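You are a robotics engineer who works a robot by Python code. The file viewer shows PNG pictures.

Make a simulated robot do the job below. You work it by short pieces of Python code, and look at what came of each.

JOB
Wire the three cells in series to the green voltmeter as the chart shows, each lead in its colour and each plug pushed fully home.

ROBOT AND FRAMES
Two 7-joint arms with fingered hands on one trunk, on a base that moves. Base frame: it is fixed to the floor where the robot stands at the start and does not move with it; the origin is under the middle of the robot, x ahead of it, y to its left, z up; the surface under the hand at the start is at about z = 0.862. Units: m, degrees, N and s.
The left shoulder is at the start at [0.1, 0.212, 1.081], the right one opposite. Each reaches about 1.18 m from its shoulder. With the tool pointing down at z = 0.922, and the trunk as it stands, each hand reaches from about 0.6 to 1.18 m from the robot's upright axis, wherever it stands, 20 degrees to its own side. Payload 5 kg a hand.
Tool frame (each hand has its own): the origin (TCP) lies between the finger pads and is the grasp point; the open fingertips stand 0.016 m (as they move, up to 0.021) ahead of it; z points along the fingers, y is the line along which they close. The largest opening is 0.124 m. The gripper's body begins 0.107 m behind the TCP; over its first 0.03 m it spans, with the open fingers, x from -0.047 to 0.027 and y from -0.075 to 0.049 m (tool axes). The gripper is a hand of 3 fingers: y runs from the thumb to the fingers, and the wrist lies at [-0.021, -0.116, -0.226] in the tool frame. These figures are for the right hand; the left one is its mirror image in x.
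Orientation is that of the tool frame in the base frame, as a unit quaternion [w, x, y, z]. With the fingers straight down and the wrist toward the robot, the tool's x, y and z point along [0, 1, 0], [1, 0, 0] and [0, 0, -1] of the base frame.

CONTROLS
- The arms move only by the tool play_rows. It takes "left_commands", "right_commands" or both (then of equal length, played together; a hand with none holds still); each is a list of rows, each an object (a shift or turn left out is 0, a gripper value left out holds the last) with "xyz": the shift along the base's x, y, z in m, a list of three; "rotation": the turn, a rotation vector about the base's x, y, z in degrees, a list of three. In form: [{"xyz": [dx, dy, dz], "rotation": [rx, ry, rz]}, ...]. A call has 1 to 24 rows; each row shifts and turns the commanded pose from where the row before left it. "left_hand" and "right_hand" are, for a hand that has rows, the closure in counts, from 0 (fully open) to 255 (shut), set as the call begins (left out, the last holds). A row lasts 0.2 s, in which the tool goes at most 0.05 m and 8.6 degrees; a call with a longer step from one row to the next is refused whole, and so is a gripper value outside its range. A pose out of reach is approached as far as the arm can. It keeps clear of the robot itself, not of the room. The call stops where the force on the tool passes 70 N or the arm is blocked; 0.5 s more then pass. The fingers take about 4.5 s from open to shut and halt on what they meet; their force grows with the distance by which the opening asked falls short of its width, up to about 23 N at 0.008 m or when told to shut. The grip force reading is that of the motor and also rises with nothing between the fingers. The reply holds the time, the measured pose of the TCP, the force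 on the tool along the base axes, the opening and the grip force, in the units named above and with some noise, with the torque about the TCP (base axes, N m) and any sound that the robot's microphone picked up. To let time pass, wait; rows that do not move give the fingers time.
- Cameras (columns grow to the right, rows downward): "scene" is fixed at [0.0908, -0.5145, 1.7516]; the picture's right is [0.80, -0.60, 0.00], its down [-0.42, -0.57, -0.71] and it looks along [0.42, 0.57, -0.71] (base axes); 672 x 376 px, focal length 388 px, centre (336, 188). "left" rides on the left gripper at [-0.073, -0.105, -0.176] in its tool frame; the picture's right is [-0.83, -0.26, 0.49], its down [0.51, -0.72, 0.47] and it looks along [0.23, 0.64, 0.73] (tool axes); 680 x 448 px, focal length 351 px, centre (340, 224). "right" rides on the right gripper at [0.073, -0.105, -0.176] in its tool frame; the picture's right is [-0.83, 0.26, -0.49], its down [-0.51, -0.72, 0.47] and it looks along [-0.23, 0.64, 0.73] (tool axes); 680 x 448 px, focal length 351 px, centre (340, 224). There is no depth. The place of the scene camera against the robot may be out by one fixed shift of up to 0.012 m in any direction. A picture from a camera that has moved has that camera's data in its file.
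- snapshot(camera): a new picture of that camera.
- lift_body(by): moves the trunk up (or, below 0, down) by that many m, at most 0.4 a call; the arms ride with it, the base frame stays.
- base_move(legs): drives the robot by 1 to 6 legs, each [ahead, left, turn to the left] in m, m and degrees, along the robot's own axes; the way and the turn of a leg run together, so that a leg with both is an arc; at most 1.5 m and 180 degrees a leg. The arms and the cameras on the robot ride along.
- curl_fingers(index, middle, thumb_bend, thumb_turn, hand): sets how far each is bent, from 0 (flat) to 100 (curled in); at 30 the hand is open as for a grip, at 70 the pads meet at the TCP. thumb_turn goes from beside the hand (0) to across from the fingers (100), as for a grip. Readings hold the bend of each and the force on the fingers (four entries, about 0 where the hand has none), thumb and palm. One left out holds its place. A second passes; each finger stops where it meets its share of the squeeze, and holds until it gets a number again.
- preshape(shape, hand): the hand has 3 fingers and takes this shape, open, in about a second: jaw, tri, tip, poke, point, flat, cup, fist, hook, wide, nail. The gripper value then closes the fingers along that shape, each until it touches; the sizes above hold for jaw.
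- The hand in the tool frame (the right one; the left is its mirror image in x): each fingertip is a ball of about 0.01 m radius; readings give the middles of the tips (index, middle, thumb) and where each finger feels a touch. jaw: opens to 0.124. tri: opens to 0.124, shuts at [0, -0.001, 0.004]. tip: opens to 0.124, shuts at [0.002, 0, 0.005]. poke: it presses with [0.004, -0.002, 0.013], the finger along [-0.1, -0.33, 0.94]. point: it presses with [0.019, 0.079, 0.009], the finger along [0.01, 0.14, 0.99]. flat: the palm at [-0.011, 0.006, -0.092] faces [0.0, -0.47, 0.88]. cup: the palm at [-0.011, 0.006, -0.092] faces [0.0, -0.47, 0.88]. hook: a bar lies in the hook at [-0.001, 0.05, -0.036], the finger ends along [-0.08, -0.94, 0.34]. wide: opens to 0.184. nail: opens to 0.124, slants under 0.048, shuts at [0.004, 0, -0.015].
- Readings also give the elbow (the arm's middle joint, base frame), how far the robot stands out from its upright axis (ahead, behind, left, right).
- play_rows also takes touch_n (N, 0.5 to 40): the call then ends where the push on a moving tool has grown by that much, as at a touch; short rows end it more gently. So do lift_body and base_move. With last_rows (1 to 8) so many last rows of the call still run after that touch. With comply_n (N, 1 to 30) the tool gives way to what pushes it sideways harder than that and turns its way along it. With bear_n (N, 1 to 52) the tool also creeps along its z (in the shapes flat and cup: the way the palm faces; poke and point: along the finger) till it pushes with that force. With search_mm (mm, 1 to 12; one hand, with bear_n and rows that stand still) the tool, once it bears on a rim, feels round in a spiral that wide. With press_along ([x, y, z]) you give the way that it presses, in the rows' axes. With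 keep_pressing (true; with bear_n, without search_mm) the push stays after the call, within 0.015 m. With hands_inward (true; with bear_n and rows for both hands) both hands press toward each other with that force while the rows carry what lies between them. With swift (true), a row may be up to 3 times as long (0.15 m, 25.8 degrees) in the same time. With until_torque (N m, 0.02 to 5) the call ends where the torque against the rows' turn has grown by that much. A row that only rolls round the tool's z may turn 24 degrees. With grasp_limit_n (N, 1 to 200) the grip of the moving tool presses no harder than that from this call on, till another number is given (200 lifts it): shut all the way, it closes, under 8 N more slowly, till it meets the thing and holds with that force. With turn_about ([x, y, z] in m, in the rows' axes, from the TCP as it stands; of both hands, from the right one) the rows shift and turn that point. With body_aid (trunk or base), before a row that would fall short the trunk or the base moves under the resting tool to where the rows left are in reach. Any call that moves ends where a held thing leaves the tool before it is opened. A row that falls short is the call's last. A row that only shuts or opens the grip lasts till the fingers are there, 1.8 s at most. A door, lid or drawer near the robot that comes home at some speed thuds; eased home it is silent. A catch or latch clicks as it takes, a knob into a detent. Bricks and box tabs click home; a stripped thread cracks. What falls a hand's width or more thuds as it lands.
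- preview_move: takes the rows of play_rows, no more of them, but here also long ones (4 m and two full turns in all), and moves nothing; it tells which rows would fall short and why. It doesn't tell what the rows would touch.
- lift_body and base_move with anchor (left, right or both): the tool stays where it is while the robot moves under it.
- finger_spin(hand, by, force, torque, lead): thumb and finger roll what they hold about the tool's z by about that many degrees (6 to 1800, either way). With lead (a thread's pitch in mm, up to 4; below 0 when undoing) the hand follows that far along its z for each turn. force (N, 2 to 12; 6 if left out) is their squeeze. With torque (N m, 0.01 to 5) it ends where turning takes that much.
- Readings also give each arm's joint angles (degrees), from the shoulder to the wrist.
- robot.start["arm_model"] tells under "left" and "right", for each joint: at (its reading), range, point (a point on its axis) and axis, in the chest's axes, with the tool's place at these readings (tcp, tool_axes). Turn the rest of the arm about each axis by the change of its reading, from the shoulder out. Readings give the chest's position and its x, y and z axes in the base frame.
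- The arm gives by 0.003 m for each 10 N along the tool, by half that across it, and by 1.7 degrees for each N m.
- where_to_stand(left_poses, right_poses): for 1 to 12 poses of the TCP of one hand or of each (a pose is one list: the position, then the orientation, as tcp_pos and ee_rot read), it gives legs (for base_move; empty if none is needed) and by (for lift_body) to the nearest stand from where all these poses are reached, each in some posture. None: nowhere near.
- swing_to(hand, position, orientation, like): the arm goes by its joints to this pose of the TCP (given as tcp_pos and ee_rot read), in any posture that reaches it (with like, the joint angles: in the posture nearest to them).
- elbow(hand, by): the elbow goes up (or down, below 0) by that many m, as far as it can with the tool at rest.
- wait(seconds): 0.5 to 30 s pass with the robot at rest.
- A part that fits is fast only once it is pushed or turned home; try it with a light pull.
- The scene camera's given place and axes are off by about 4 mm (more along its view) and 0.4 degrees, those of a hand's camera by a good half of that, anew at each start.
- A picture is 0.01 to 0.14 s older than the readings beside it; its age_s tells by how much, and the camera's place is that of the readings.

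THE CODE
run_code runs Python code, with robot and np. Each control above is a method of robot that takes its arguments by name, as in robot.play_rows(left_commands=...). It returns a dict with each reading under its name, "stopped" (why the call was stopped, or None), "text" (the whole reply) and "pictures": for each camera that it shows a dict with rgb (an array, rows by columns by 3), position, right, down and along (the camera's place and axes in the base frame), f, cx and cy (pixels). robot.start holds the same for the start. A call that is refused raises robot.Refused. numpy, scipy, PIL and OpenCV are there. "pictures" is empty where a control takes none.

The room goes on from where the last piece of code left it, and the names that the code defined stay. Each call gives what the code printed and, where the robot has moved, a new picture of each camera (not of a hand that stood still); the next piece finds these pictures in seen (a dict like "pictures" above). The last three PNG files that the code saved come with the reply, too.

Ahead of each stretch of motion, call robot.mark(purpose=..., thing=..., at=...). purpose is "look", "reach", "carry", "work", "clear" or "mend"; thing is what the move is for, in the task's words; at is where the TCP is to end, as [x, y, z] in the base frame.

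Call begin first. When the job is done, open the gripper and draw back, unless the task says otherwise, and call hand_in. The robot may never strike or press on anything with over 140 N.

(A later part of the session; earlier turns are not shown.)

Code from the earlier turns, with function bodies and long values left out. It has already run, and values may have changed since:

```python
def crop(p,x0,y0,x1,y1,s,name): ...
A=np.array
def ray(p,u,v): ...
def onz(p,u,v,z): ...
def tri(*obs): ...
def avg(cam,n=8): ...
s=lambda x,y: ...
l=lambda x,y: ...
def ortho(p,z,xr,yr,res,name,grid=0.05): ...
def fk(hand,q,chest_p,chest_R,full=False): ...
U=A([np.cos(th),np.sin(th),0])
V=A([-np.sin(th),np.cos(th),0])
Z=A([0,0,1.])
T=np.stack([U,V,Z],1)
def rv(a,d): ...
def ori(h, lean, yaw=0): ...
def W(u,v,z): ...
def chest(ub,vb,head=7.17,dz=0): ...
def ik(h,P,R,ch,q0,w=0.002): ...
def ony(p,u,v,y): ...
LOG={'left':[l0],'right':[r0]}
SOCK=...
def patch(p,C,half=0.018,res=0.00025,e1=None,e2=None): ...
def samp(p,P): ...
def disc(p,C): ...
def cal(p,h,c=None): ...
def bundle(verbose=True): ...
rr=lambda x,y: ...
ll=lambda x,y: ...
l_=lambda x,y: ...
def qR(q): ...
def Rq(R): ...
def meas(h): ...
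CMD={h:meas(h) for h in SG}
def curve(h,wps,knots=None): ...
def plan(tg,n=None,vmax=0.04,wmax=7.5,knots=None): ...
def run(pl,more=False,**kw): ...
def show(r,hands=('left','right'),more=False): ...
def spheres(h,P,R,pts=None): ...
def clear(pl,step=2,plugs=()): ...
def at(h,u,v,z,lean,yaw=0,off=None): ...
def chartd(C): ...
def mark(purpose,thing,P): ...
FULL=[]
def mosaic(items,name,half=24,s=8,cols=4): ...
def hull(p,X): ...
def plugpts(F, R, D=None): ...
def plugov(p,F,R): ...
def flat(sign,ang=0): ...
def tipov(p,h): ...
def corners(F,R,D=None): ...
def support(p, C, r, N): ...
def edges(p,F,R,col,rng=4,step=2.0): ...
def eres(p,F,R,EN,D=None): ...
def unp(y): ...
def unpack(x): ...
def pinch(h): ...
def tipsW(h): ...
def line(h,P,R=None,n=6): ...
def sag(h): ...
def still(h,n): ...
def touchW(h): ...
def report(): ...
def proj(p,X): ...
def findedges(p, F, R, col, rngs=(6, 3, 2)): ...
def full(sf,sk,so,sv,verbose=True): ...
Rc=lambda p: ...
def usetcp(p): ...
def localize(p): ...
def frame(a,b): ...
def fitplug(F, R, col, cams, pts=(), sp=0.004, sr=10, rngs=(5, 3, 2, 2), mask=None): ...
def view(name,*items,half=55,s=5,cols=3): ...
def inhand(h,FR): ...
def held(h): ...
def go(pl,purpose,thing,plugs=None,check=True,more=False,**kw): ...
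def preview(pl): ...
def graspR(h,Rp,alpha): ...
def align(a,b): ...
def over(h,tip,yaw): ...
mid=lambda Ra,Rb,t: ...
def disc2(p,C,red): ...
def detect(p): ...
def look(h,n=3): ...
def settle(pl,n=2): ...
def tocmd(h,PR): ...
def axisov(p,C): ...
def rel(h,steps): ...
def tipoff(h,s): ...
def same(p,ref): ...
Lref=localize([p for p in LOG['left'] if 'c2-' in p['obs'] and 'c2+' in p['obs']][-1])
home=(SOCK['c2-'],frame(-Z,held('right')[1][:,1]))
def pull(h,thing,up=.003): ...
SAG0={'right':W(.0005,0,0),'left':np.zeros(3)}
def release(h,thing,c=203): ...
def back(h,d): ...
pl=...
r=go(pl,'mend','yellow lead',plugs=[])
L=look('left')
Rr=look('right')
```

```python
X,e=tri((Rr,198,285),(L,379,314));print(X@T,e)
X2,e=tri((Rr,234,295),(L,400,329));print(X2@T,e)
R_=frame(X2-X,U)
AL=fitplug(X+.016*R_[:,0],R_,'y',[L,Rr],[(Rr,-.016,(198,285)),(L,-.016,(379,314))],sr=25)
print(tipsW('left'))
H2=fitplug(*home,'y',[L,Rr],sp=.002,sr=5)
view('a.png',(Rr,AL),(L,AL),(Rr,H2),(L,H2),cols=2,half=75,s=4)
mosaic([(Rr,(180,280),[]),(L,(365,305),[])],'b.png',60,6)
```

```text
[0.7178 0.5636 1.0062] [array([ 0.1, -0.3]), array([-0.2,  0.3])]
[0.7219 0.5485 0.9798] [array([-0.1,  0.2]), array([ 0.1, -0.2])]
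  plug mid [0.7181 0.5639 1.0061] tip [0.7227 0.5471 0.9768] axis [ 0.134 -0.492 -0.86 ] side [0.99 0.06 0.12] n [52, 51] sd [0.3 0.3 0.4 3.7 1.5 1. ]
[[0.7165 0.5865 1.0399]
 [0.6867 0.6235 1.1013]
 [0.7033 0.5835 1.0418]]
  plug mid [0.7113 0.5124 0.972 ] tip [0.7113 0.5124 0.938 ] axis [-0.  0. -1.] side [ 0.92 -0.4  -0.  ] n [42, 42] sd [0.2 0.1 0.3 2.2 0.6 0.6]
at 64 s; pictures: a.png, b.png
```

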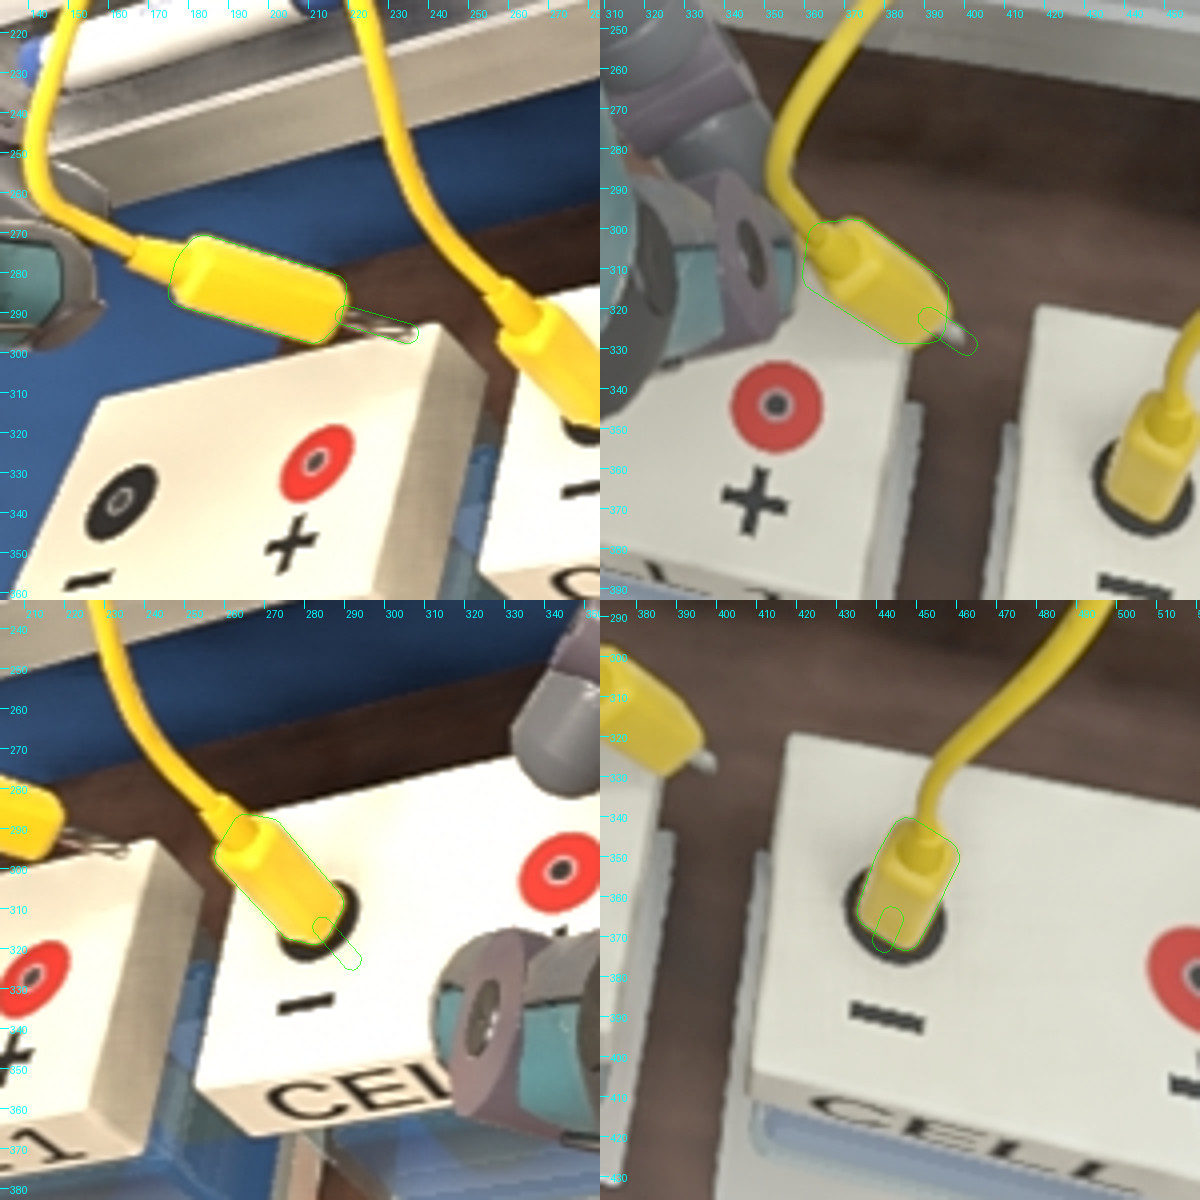

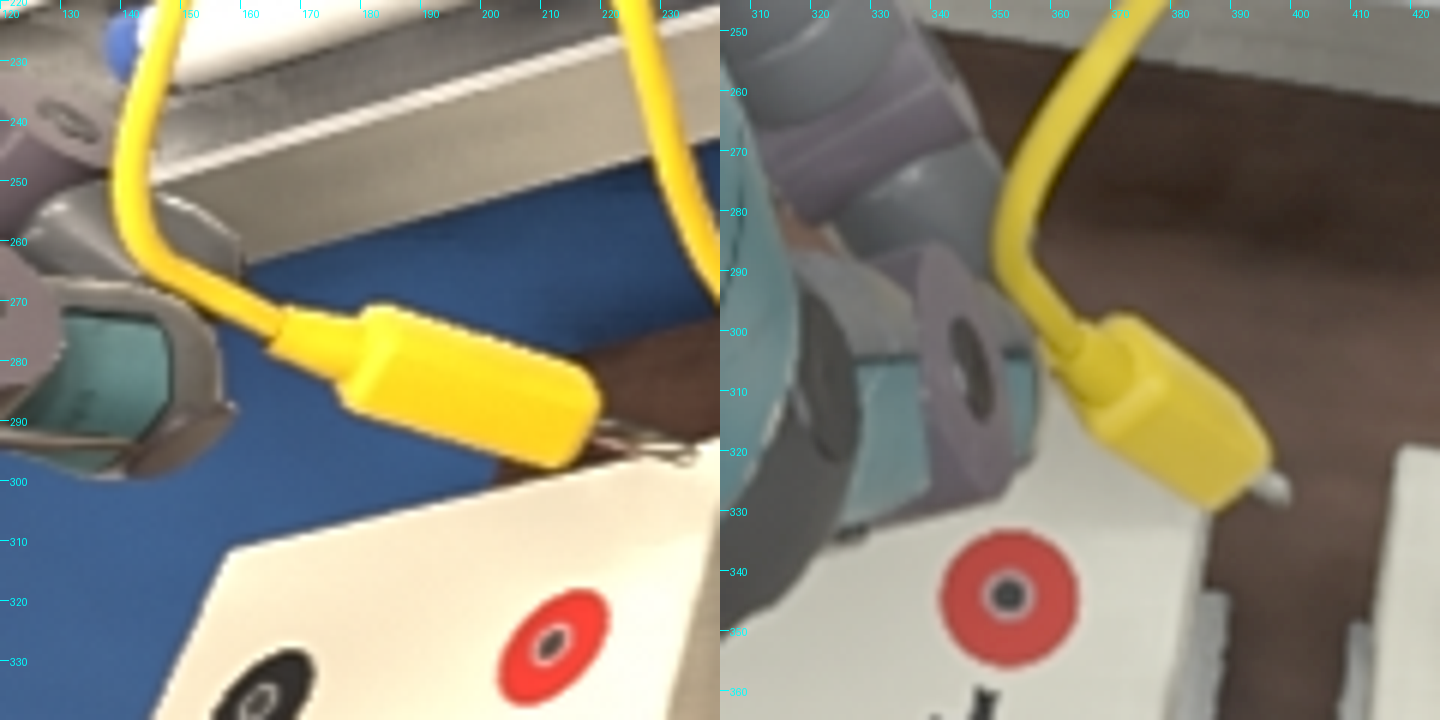

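```python
r=robot.wait(seconds=1.5);show(r,more=True)
L=look('left');Rr=look('right')
AL=fitplug(*AL,'y',[L,Rr]);print(tipsW('left'))
for a,b in [((142,255),(353,286)),((186,169),(443,211)),((225,220),(500,262)),((150,215),(380,238))]:
    X,e=tri((Rr,*a),(L,*b));print(X@T,e)
mosaic([(Rr,(160,275),tipov(Rr,'left')),(L,(355,300),tipov(L,'left'))],'b.png',45,8)
sc=avg('scene',4);crop(sc,215,25,315,125,10,'a.png')
```

```text
t 65.1 stopped: None
  left uvz [0.7094 0.5879 1.0428] F [ 0.9  0.3 -0.4] w 0.0001 gf 14.4 ff [0.0, 0.1, 0.0, 0.1, 0.1, 0.0] q [109.  45. -39.  82.  51. -84.  60.]
    bend [70.0, 100.0, 70.0, 100.0] tips [[-0.0051, 0.0058, 0.0045], [0.0134, -0.0024, -0.0708], [0.0009, -0.0079, 0.004]]
  right uvz [0.6741 0.4377 1.0144] F [ 0.2 -0.1 -0.4] w 0.027 gf 0.1 ff [0.0, 0.0, 0.0, 0.1, 0.0, 0.0] q [117.  16. -69.  85.  45. -56. 103.]
    bend [60.0, 93.0, 61.0, 100.0] tips [[0.0022, 0.023, 0.0051], [-0.0119, -0.0052, -0.0571], [0.0003, -0.0232, 0.002]]
  * left_mean force [0.22, 0.1, -0.05]
  * right_mean force [0.12, -0.12, -0.19]
  loc left ['c1+', 'c2-', 'c2+', 'c3-'] [-1.3  0.9  0.8 -0.3 -0.7  0.5] res [ 0.1 -0.1 -0.1  0.2 -0.1 -0.1  0.  -0. ]
  loc right ['c1-', 'c1+', 'c2+'] [ 0.9  0.8 -0.1 -0.7  0.3 -0.9] res [-0.   0.1  0.1  0.  -0.  -0.1]
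  plug mid [0.718  0.5639 1.0055] tip [0.7225 0.5472 0.9762] axis [ 0.134 -0.492 -0.86 ] side [0.99 0.06 0.12] n [48, 52] sd [0.5 0.5 0.6 4.6 2.3 1.5]
[[0.7177 0.585  1.0409]
 [0.6866 0.6234 1.1012]
 [0.703  0.5832 1.0388]]
[0.7127 0.5768 1.052 ] [array([-1.1,  2.3]), array([ 1.7, -2.4])]
[0.754  0.5318 1.0826] [array([-0.7,  3.2]), array([ 2.5, -3.3])]
[0.7272 0.5027 1.0621] [array([  1.9, -12.8]), array([-8.3, 13.6])]
[0.7361 0.5661 1.0688] [array([ 0. , -0.1]), array([-0.1,  0.1])]
at 65 s; pictures: scene, b.png, a.png
```

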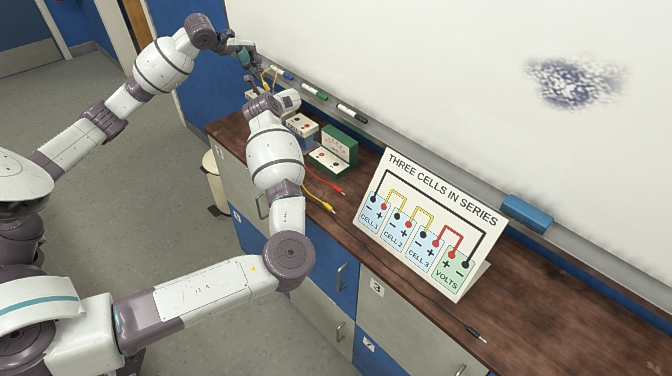

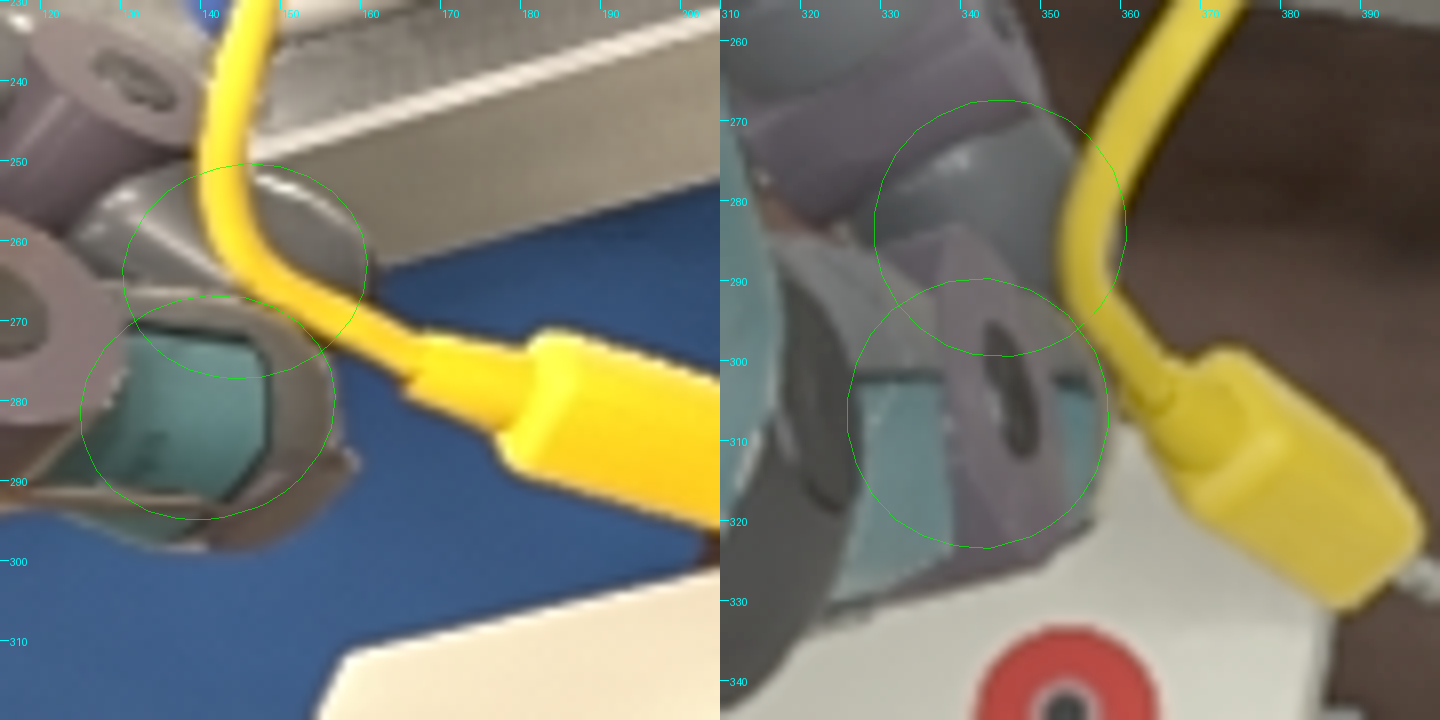

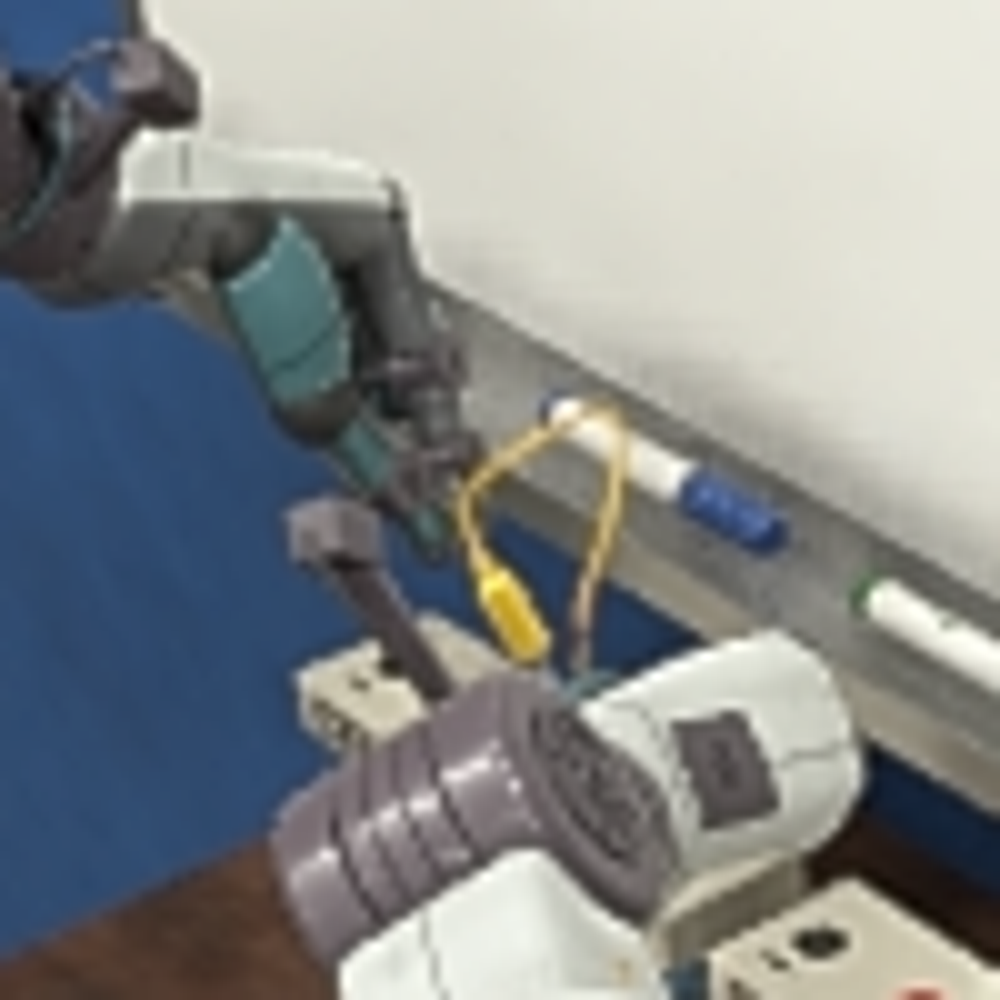

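```python
R=graspR('left',AL[1],42);PG=A([-.001,0,.0046]);P=AL[0]-.018*AL[1][:,0]-R@PG
pl=settle(plan({'left':[(CMD['left'][0]+W(-.005,.012,-.003),mid(CMD['left'][1],R,.15)),(P-.03*R[:,2],R)]},vmax=.012,wmax=7,knots={'left':[.2,1]}))
r=go(pl,'mend','yellow lead',plugs=[],left_hand=195,grasp_limit_n=200);L=look('left');Rr=look('right')
```

```text
clr hh 0.116 th th 0
  clr ('left', 'tray') 0.034 idx2 14
  q {'left': [89.0, 37.0, -6.0, 65.0, 94.0, -66.0, 20.0]}
14 rows; ['every row is in reach']
t 68.2 stopped: None
  left uvz [0.7127 0.5968 1.019 ] F [ 0.3  0.7 -0.4] w 0.0311 gf 0.1 ff [0.0, 0.0, 0.0, 0.0, 0.1, 0.0] q [ 90.  39. -11.  65.  98. -64.  20.]
  * left_mean force [0.16, 0.2, -0.08]
  * right_mean force [0.15, 0.04, 0.15]
  * left joints allow a turn about the tool's z of [60.0, -110.0]
  err left [-1.8 -1.1  2.1] [ 0.07 -0.12 -0.22]
  loc left ['c1-', 'c2-', 'c2+', 'c3-'] [-2.2  0.9  1.1  0.9 -2.1 -0.7] res [ 0.1  0.1 -0.2  0.2 -0.1 -0.2  0.1 -0.2]
  loc right ['c1-', 'c1+', 'c2+'] [ 0.9  0.8 -0.2 -0.7  0.3 -0.8] res [-0.1 -0.   0.2  0.2 -0.  -0.1]
at 68 s; pictures: scene, left
```

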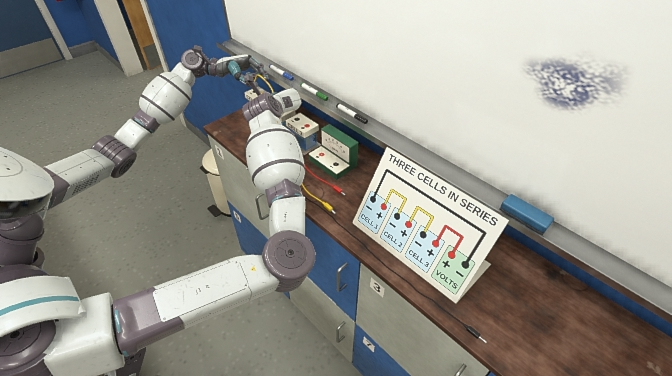

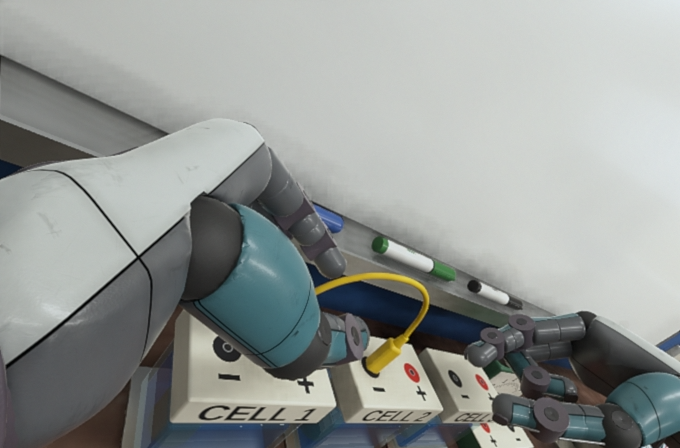

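```python
crop(Rr,0,150,400,448,3.5,'a.png');sc=avg('scene',4);crop(sc,215,40,315,140,9,'b.png')
```

```text
at 68 s; pictures: a.png, b.png
```

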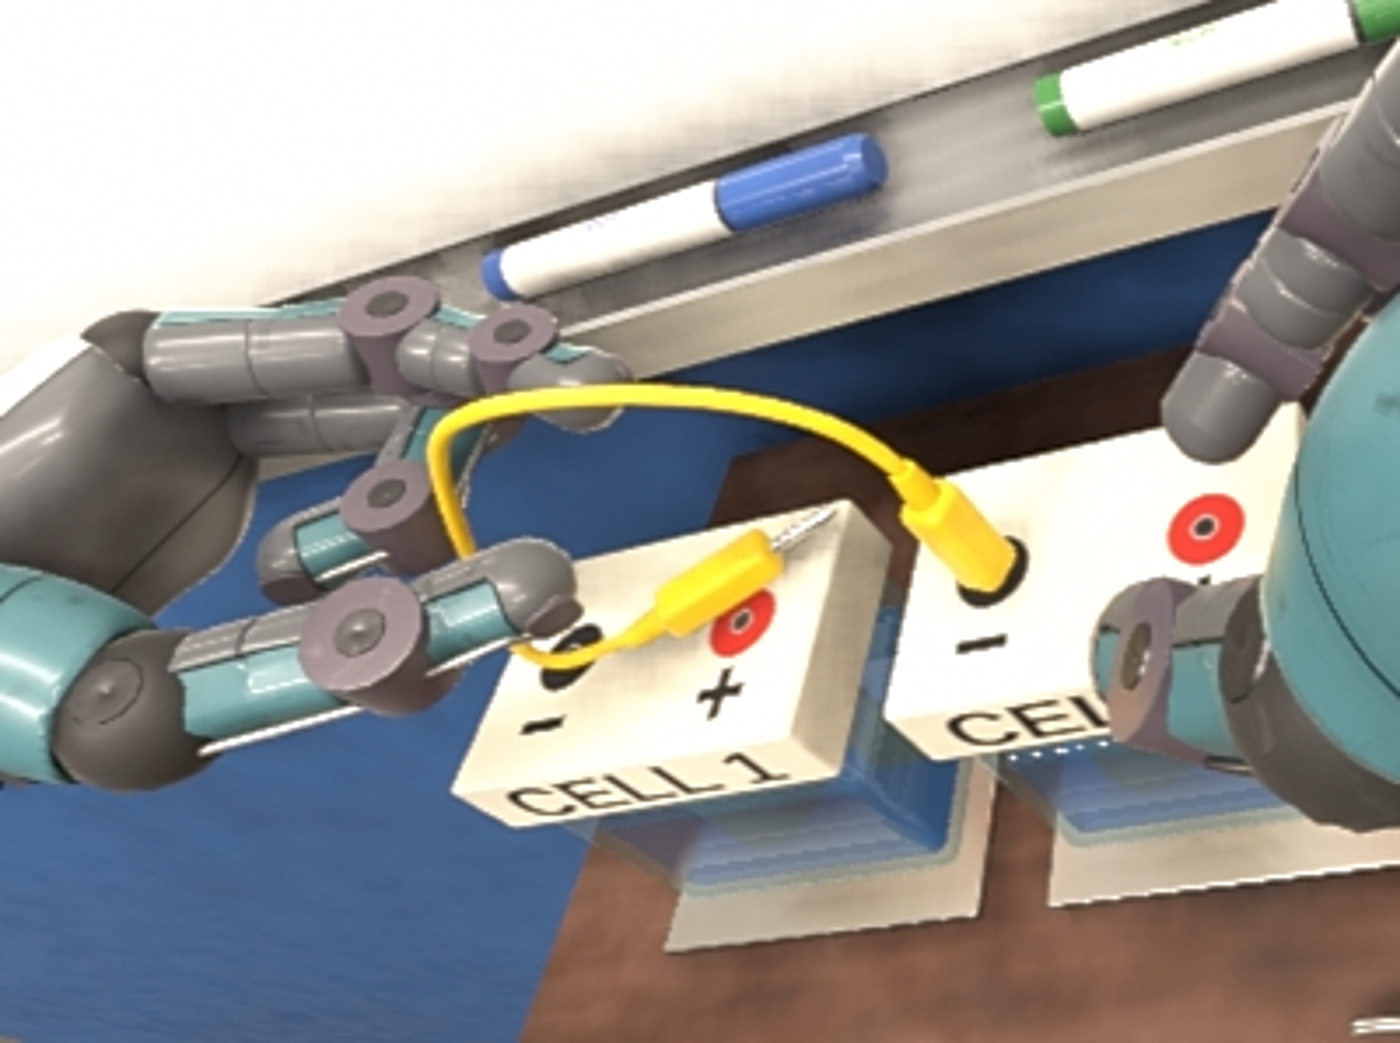

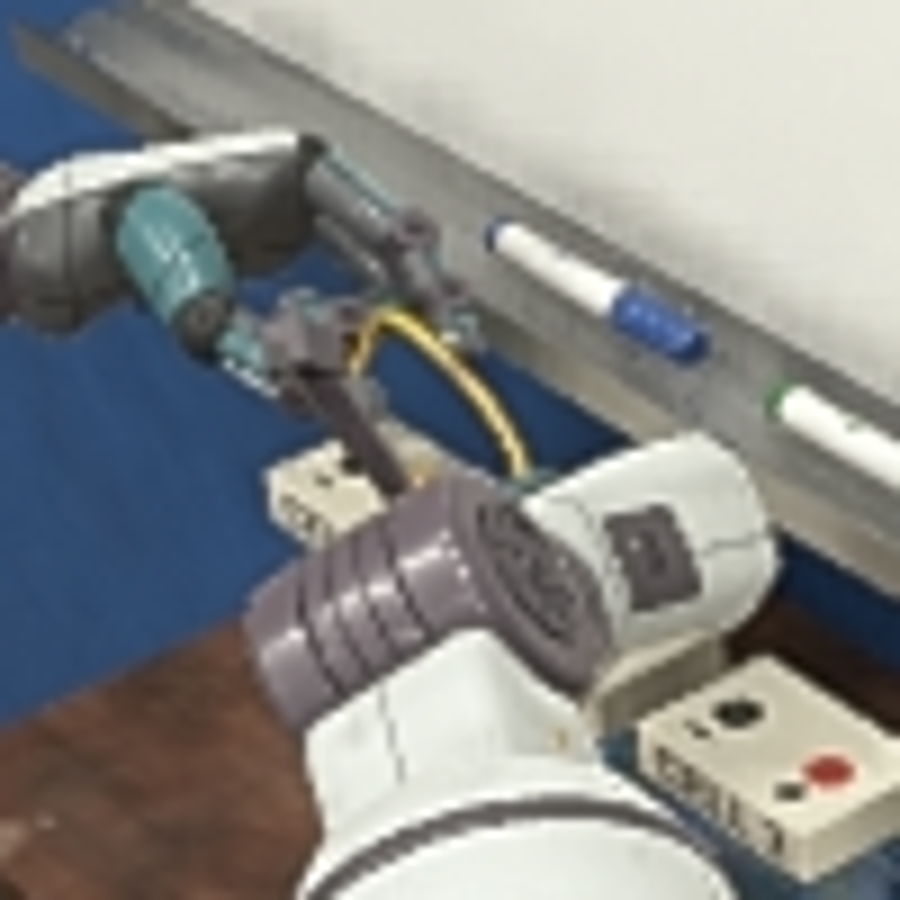

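```python
zl=SOCK['c1+'][2]
tp=onz(Rr,833/3.5,150+513/3.5,zl+.002);print('tip if on lid',tp@T)
for zt in (.002,.006):
  tp=onz(Rr,833/3.5,150+513/3.5,zl+zt)
  for z in (.006,.01,.015,.02,.025,.03,.035):
    e=onz(Rr,631/3.5,150+637/3.5,zl+z);print(zt,z,e@T,np.linalg.norm(e-tp).round(4))
outs=[]
for z in (.006,.02,.035):
    e=onz(Rr,631/3.5,150+637/3.5,zl+z);tp=onz(Rr,833/3.5,150+513/3.5,zl+(.006 if z<.01 else .002));R_=frame(tp-e,np.cross(tp-e,Z))
    outs.append(fitplug(tp-.017*R_[:,0],R_,'y',[Rr],[(Rr,.017,(833/3.5,150+513/3.5)),(Rr,-.043,(631/3.5,150+637/3.5))],sp=.003))
mosaic([(Rr,(205,315),[])]+[(Rr,(205,315),plugov(Rr,*o)) for o in outs],'a.png',45,7,2)
```

```text
tip if on lid [0.7384 0.5629 0.9576]
0.002 0.006 [0.7091 0.6126 0.9616] 0.0577
0.002 0.01 [0.7062 0.6081 0.9656] 0.056
0.002 0.015 [0.7026 0.6026 0.9706] 0.055
0.002 0.02 [0.6989 0.597  0.9756] 0.0552
0.002 0.025 [0.6953 0.5915 0.9806] 0.0566
0.002 0.03 [0.6916 0.5859 0.9856] 0.0591
0.002 0.035 [0.688  0.5804 0.9906] 0.0627
0.006 0.006 [0.7091 0.6126 0.9616] 0.059
0.006 0.01 [0.7062 0.6081 0.9656] 0.0566
0.006 0.015 [0.7026 0.6026 0.9706] 0.0547
0.006 0.02 [0.6989 0.597  0.9756] 0.0539
0.006 0.025 [0.6953 0.5915 0.9806] 0.0544
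0.006 0.03 [0.6916 0.5859 0.9856] 0.0562
0.006 0.035 [0.688  0.5804 0.9906] 0.059
  plug mid [0.7213 0.5906 0.9605] tip [0.735  0.5595 0.9616] axis [ 0.404 -0.914  0.033] side [-0.91 -0.4   0.03] n [49] sd [1.3 2.2 2.  6.8 2.  1.9]
  plug mid [0.7172 0.5822 0.967 ] tip [0.7439 0.5679 0.9516] axis [ 0.786 -0.422 -0.452] side [-0.34 -0.91  0.25] n [45] sd [1.5 2.7 2.4 5.6 1.3 2.4]
  plug mid [0.7105 0.5729 0.9758] tip [0.7377 0.5612 0.959 ] axis [ 0.8   -0.344 -0.492] side [-0.2  -0.93  0.32] n [38] sd [1.3 2.3 2.1 3.5 0.7 1.5]
at 68 s; pictures: a.png
```

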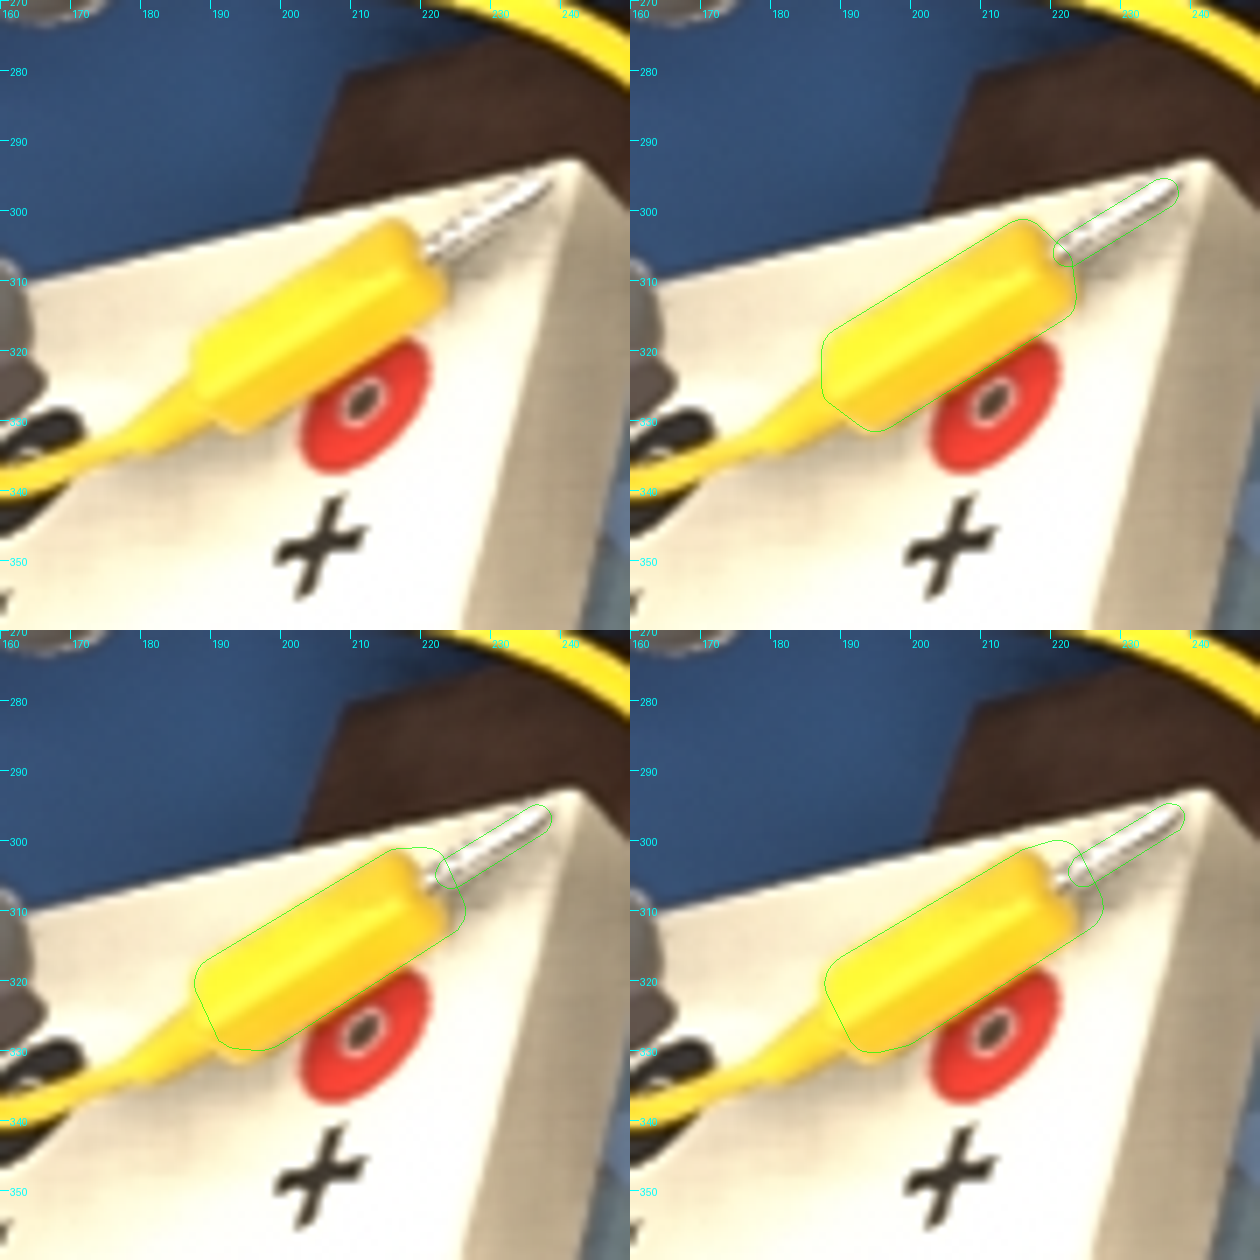

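```python
AL=(W(.7205,.5894,zl+.006)+.016*W(.404,-.914,0),frame(W(.404,-.914,0),U))
pl=settle(plan({'left':[at('left',.7205,.591,zl+.024,58,24,PG)]},vmax=.008,wmax=5))
r=go(pl,'mend','yellow lead',plugs=[],left_hand=200);L=look('left');Rr=look('right')
print(tipsW('left'))
A2=fitplug(*AL,'y',[Rr],sp=.002,sr=6)
mosaic([(Rr,(190,320),[]),(Rr,(190,320),plugov(Rr,*AL)+tipov(Rr,'left')),(L,(345,305),[]),(L,(345,305),plugov(L,*AL))],'a.png',70,4,2)
```

```text
clr ('left', 'tray') 0.033 idx2 2
  clr hh 0.126 th th 4
  clr ('left', 'cells') 0.01 th 8
  q {'left': [90.0, 52.0, -31.0, 83.0, 73.0, -50.0, 59.0]}
9 rows; ['every row is in reach']
t 70.0 stopped: None
  left uvz [0.7188 0.595  0.9825] F [-0.   0.6 -0.4] w 0.0283 gf 0.1 ff [0.1, 0.1, 0.0, 0.1, 0.1, 0.0] q [ 87.  47. -22.  83.  69. -55.  56.]
  * left_mean force [0.07, -0.24, 0.31]
  * right_mean force [-0.07, -0.21, 0.33]
  * left joints allow a turn about the tool's z of [110.0, -130.0]
  err left [ 0.1 -0.   1.3] [ 0.18 -0.08 -0.07]
  loc left ['c2-', 'c2+', 'c3-'] [-2.3  1.1  0.7  0.  -1.6 -0.2] res [-0.   0.3 -0.  -0.1 -0.  -0.1]
  loc right ['c1+', 'c2+'] [ 0.7  0.9  0.1 -0.7  0.4 -0.9] res [ 0.1  0.2 -0.  -0.1]
[[0.7423 0.5997 0.9819]
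 [0.6935 0.6429 1.0021]
 [0.6981 0.5833 0.9811]]
  plug mid [0.7212 0.589  0.9614] tip [0.7349 0.5579 0.9628] axis [ 0.402 -0.915  0.04 ] side [ 0.91  0.39 -0.15] n [32] sd [ 1.   1.4  1.4 24.2  4.   4.5]
at 70 s; pictures: scene, left, a.png
```

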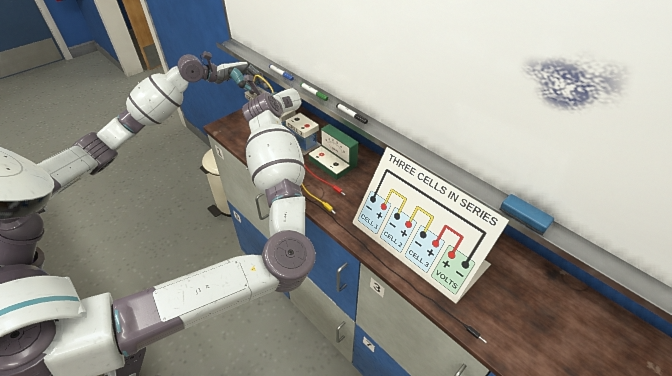

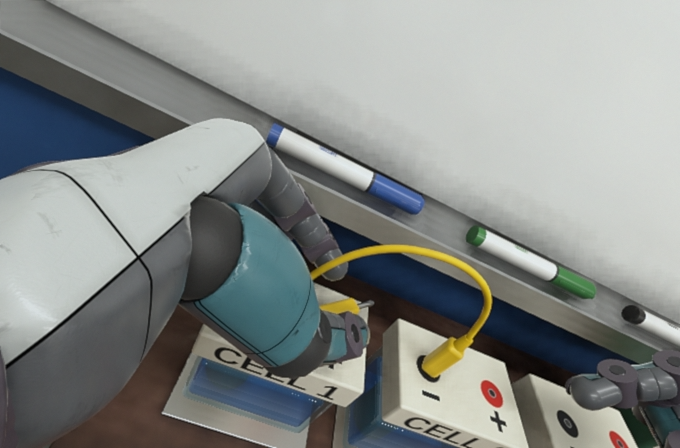

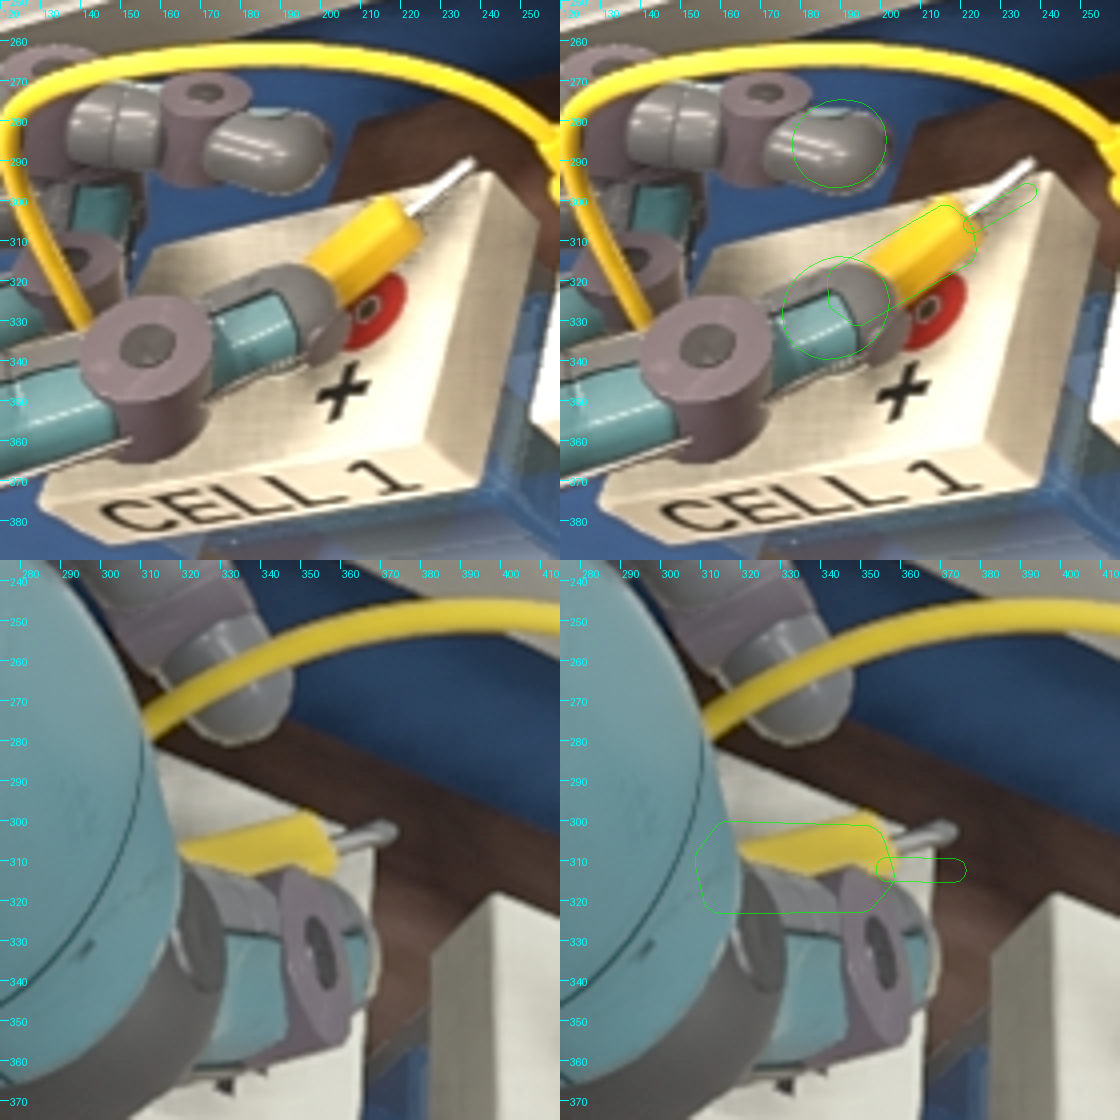

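```python
AL=fitplug(*AL,'y',[L,Rr],[(Rr,.017,(238,290)),(L,.017,(374,302)),(Rr,0,(221.5,303.5)),(L,0,(355.5,307))],sp=.003,sr=15)
a=AL[1][:,0]@T;yw=np.degrees(np.arctan2(a[0],-a[1]));m=(AL[0]-.017*AL[1][:,0])@T;print(yw,m)
view('a.png',(L,AL),(Rr,AL))
if 28<yw<48 and abs(m[2]-zl-.006)<.002:
    P,R=at('left',m[0],m[1],zl+.006,58,yw-2,PG)
    pl=plan({'left':[(P+.011*Z,R),(P,R)]},vmax=.003,wmax=5,knots={'left':[.45,1]})
    r=go(pl,'mend','yellow lead',check=False,more=True,left_hand=208,touch_n=4);print(tipsW('left'),touchW('left'))
    L=look('left');Rr=look('right')
    mosaic([(Rr,(200,320),plugov(Rr,*AL)),(L,(345,305),plugov(L,*AL))],'b.png',70,5,2)
```

```text
plug mid [0.7204 0.5878 0.9616] tip [0.7412 0.5609 0.9625] axis [ 0.611 -0.791  0.028] side [0.79 0.61 0.  ] n [26, 33] sd [1.  0.8 1.  7.1 5.9 6.3]
37.67654096137843 [0.7198 0.5886 0.9616]
t 72.2 stopped: stopped in row 8 (left hand): the force on the tool changed by as much as was asked; the commanded pose now lies on the row's line, as far along as the tool got
  left uvz [0.7152 0.5922 0.972 ] F [0.7 1.2 2.9] w 0.0204 gf 0.1 ff [0.0, 0.0, 0.1, 0.0, 2.4, 0.0] q [ 83.  48. -23.  91.  51. -54.  77.]
    bend [61.0, 93.0, 64.0, 100.0] tips [[-0.002, 0.0208, 0.0054], [0.0128, -0.004, -0.0564], [-0.0012, -0.0223, 0.0042]]
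  * left_touch [None, None, [0.0073, -0.0233, 0.0167]]
  * left joints allow a turn about the tool's z of [40.0, -140.0]
  * stopped in row 8 (left hand) the force on the tool changed by as much as was asked; the commanded pose now lies on the row's line, as far along as the tool got
  err left [-2.  -0.   8.8] [ 0.12 -0.    0.04]
[[0.7354 0.5997 0.9709]
 [0.6801 0.6341 0.9911]
 [0.6995 0.5757 0.9708]] [None, None, array([0.7023, 0.5702, 0.9569])]
  loc left ['c2-', 'c2+'] [-2.4  0.3  1.1  0.2 -1.3 -0. ] res [-0.   0.2 -0.  -0.2]
  loc right ['c2+'] [ 0.8  0.8 -0.2 -0.5  0.4 -0.1] res [0. 0.]
at 72 s; pictures: scene, left, a.png, b.png
```

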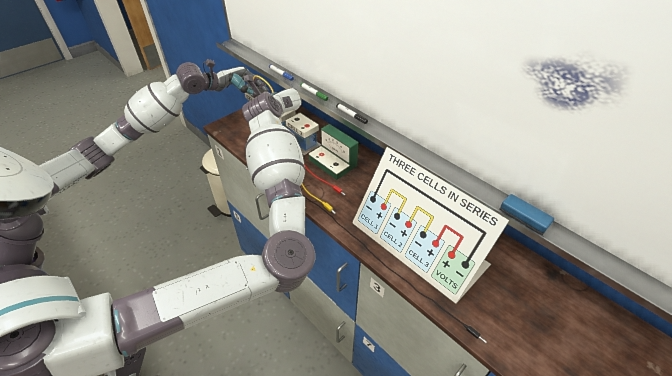

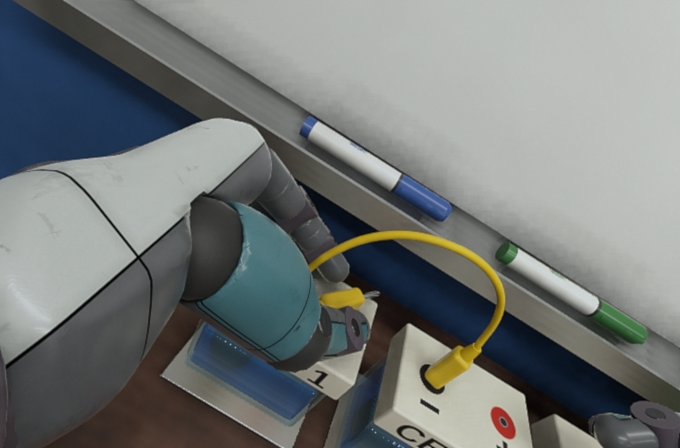

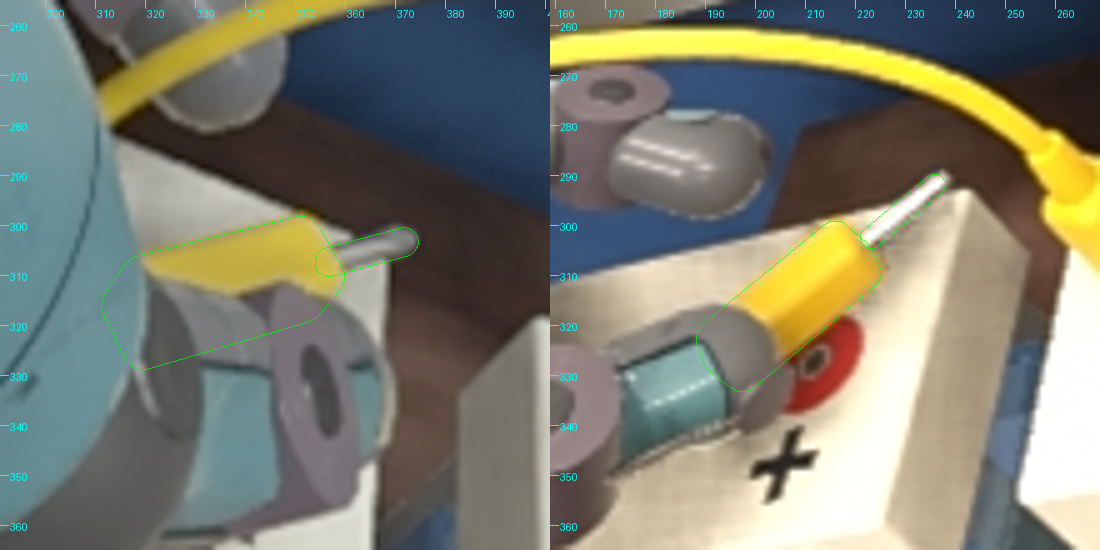

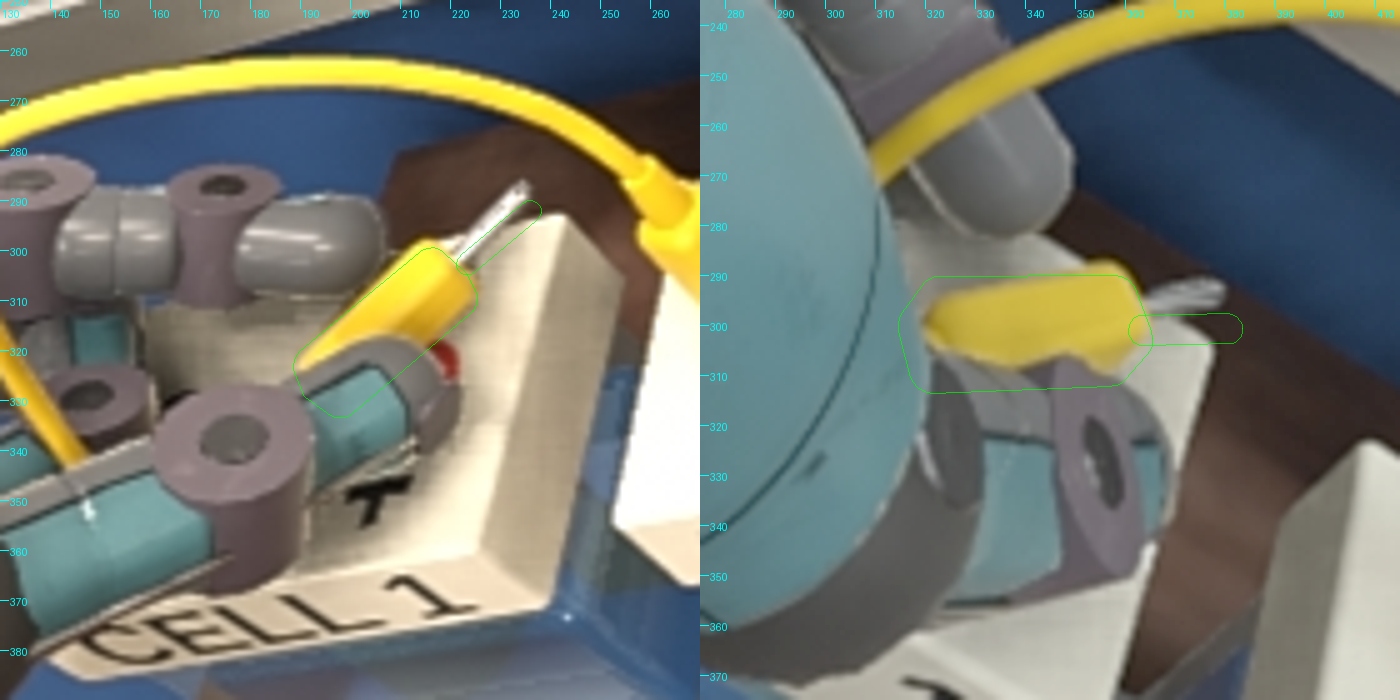

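```python
Pm,Rm=CMD['left'];c=Pm+Rm@PG
a=rv(Z,43)@(-V);R=rv(a,-4.5)@ori('left',62,43)
print('y axis',R[:,1]@T)
r=run(settle({'left':line('left',c+W(.001,.001,-.003)-R@PG,R,3)},2),True,bear_n=4,press_along=[0,0,-1]);print(tipsW('left'),touchW('left'))
r=run({'left':still('left',4)},True,left_hand=255,grasp_limit_n=200,bear_n=4,press_along=[0,0,-1]);print(tipsW('left'),touchW('left'))
L=look('left');Rr=look('right')
mosaic([(Rr,(200,320),plugov(Rr,*AL)),(L,(345,305),plugov(L,*AL))],'b.png',70,5,2)
```

```text
y axis [ 0.7291  0.6799 -0.0785]
t 73.7 stopped: None
  left uvz [0.7155 0.5937 0.9717] F [0.  0.2 4. ] w 0.0246 gf 0.1 ff [3.2, 0.0, 0.0, 0.0, 0.7, 0.0] q [ 81.  46. -20.  93.  43. -56.  90.]
    bend [62.0, 93.0, 61.0, 100.0] tips [[-0.002, 0.0208, 0.0054], [0.0128, -0.004, -0.0564], [0.0006, -0.0222, 0.0029]]
  * left_mean force [-0.36, 0.9, 4.49]
  * left_touch [[0.0047, 0.022, 0.0159], None, [0.0097, -0.0253, 0.0149]]
  * right_mean force [-0.06, -0.15, 0.22]
  * left joints allow a turn about the tool's z of [40.0, -130.0]
  err left [-0.3  0.8  3. ] [-0.01 -0.25  0.03]
[[0.7345 0.6037 0.9694]
 [0.6753 0.6326 0.987 ]
 [0.7008 0.5769 0.9715]] [array([0.739 , 0.5994, 0.9585]), None, array([0.7021, 0.5694, 0.9581])]
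t 75.7 stopped: None
  left uvz [0.7157 0.5922 0.97  ] F [-0.9 -1.5  3.3] w 0.0018 gf 23.2 ff [23.8, 0.0, 0.0, 0.0, 28.5, 0.1] q [ 81.  46. -20.  93.  43. -56.  90.]
    bend [67.0, 100.0, 68.0, 100.0] tips [[-0.0041, 0.0107, 0.0064], [0.0132, -0.0033, -0.0686], [-0.0008, -0.0136, 0.0037]]
  * left_mean force [-0.46, -0.86, 3.93]
  * left_touch [[-0.0034, 0.0049, 0.0066], None, [-0.0001, -0.0088, 0.0052]]
  * right_mean force [-0.25, -0.09, -0.18]
  * left joints allow a turn about the tool's z of [40.0, -130.0]
  err left [ 0.2 -1.5 -1.7] [-0.27  0.25 -0.09]
[[0.7287 0.594  0.9698]
 [0.669  0.64   0.9905]
 [0.7082 0.5802 0.9701]] [array([0.7243, 0.5901, 0.9695]), None, array([0.7123, 0.5827, 0.9684])]
  loc left ['c2-'] [-2.9  0.1  0.3  0.  -0.8  0.4] res [-0.1  0. ]
  loc right ['c2+'] [ 0.7  0.9 -0.2 -0.5  0.4 -0.1] res [0. 0.]
at 76 s; pictures: scene, left, b.png
```

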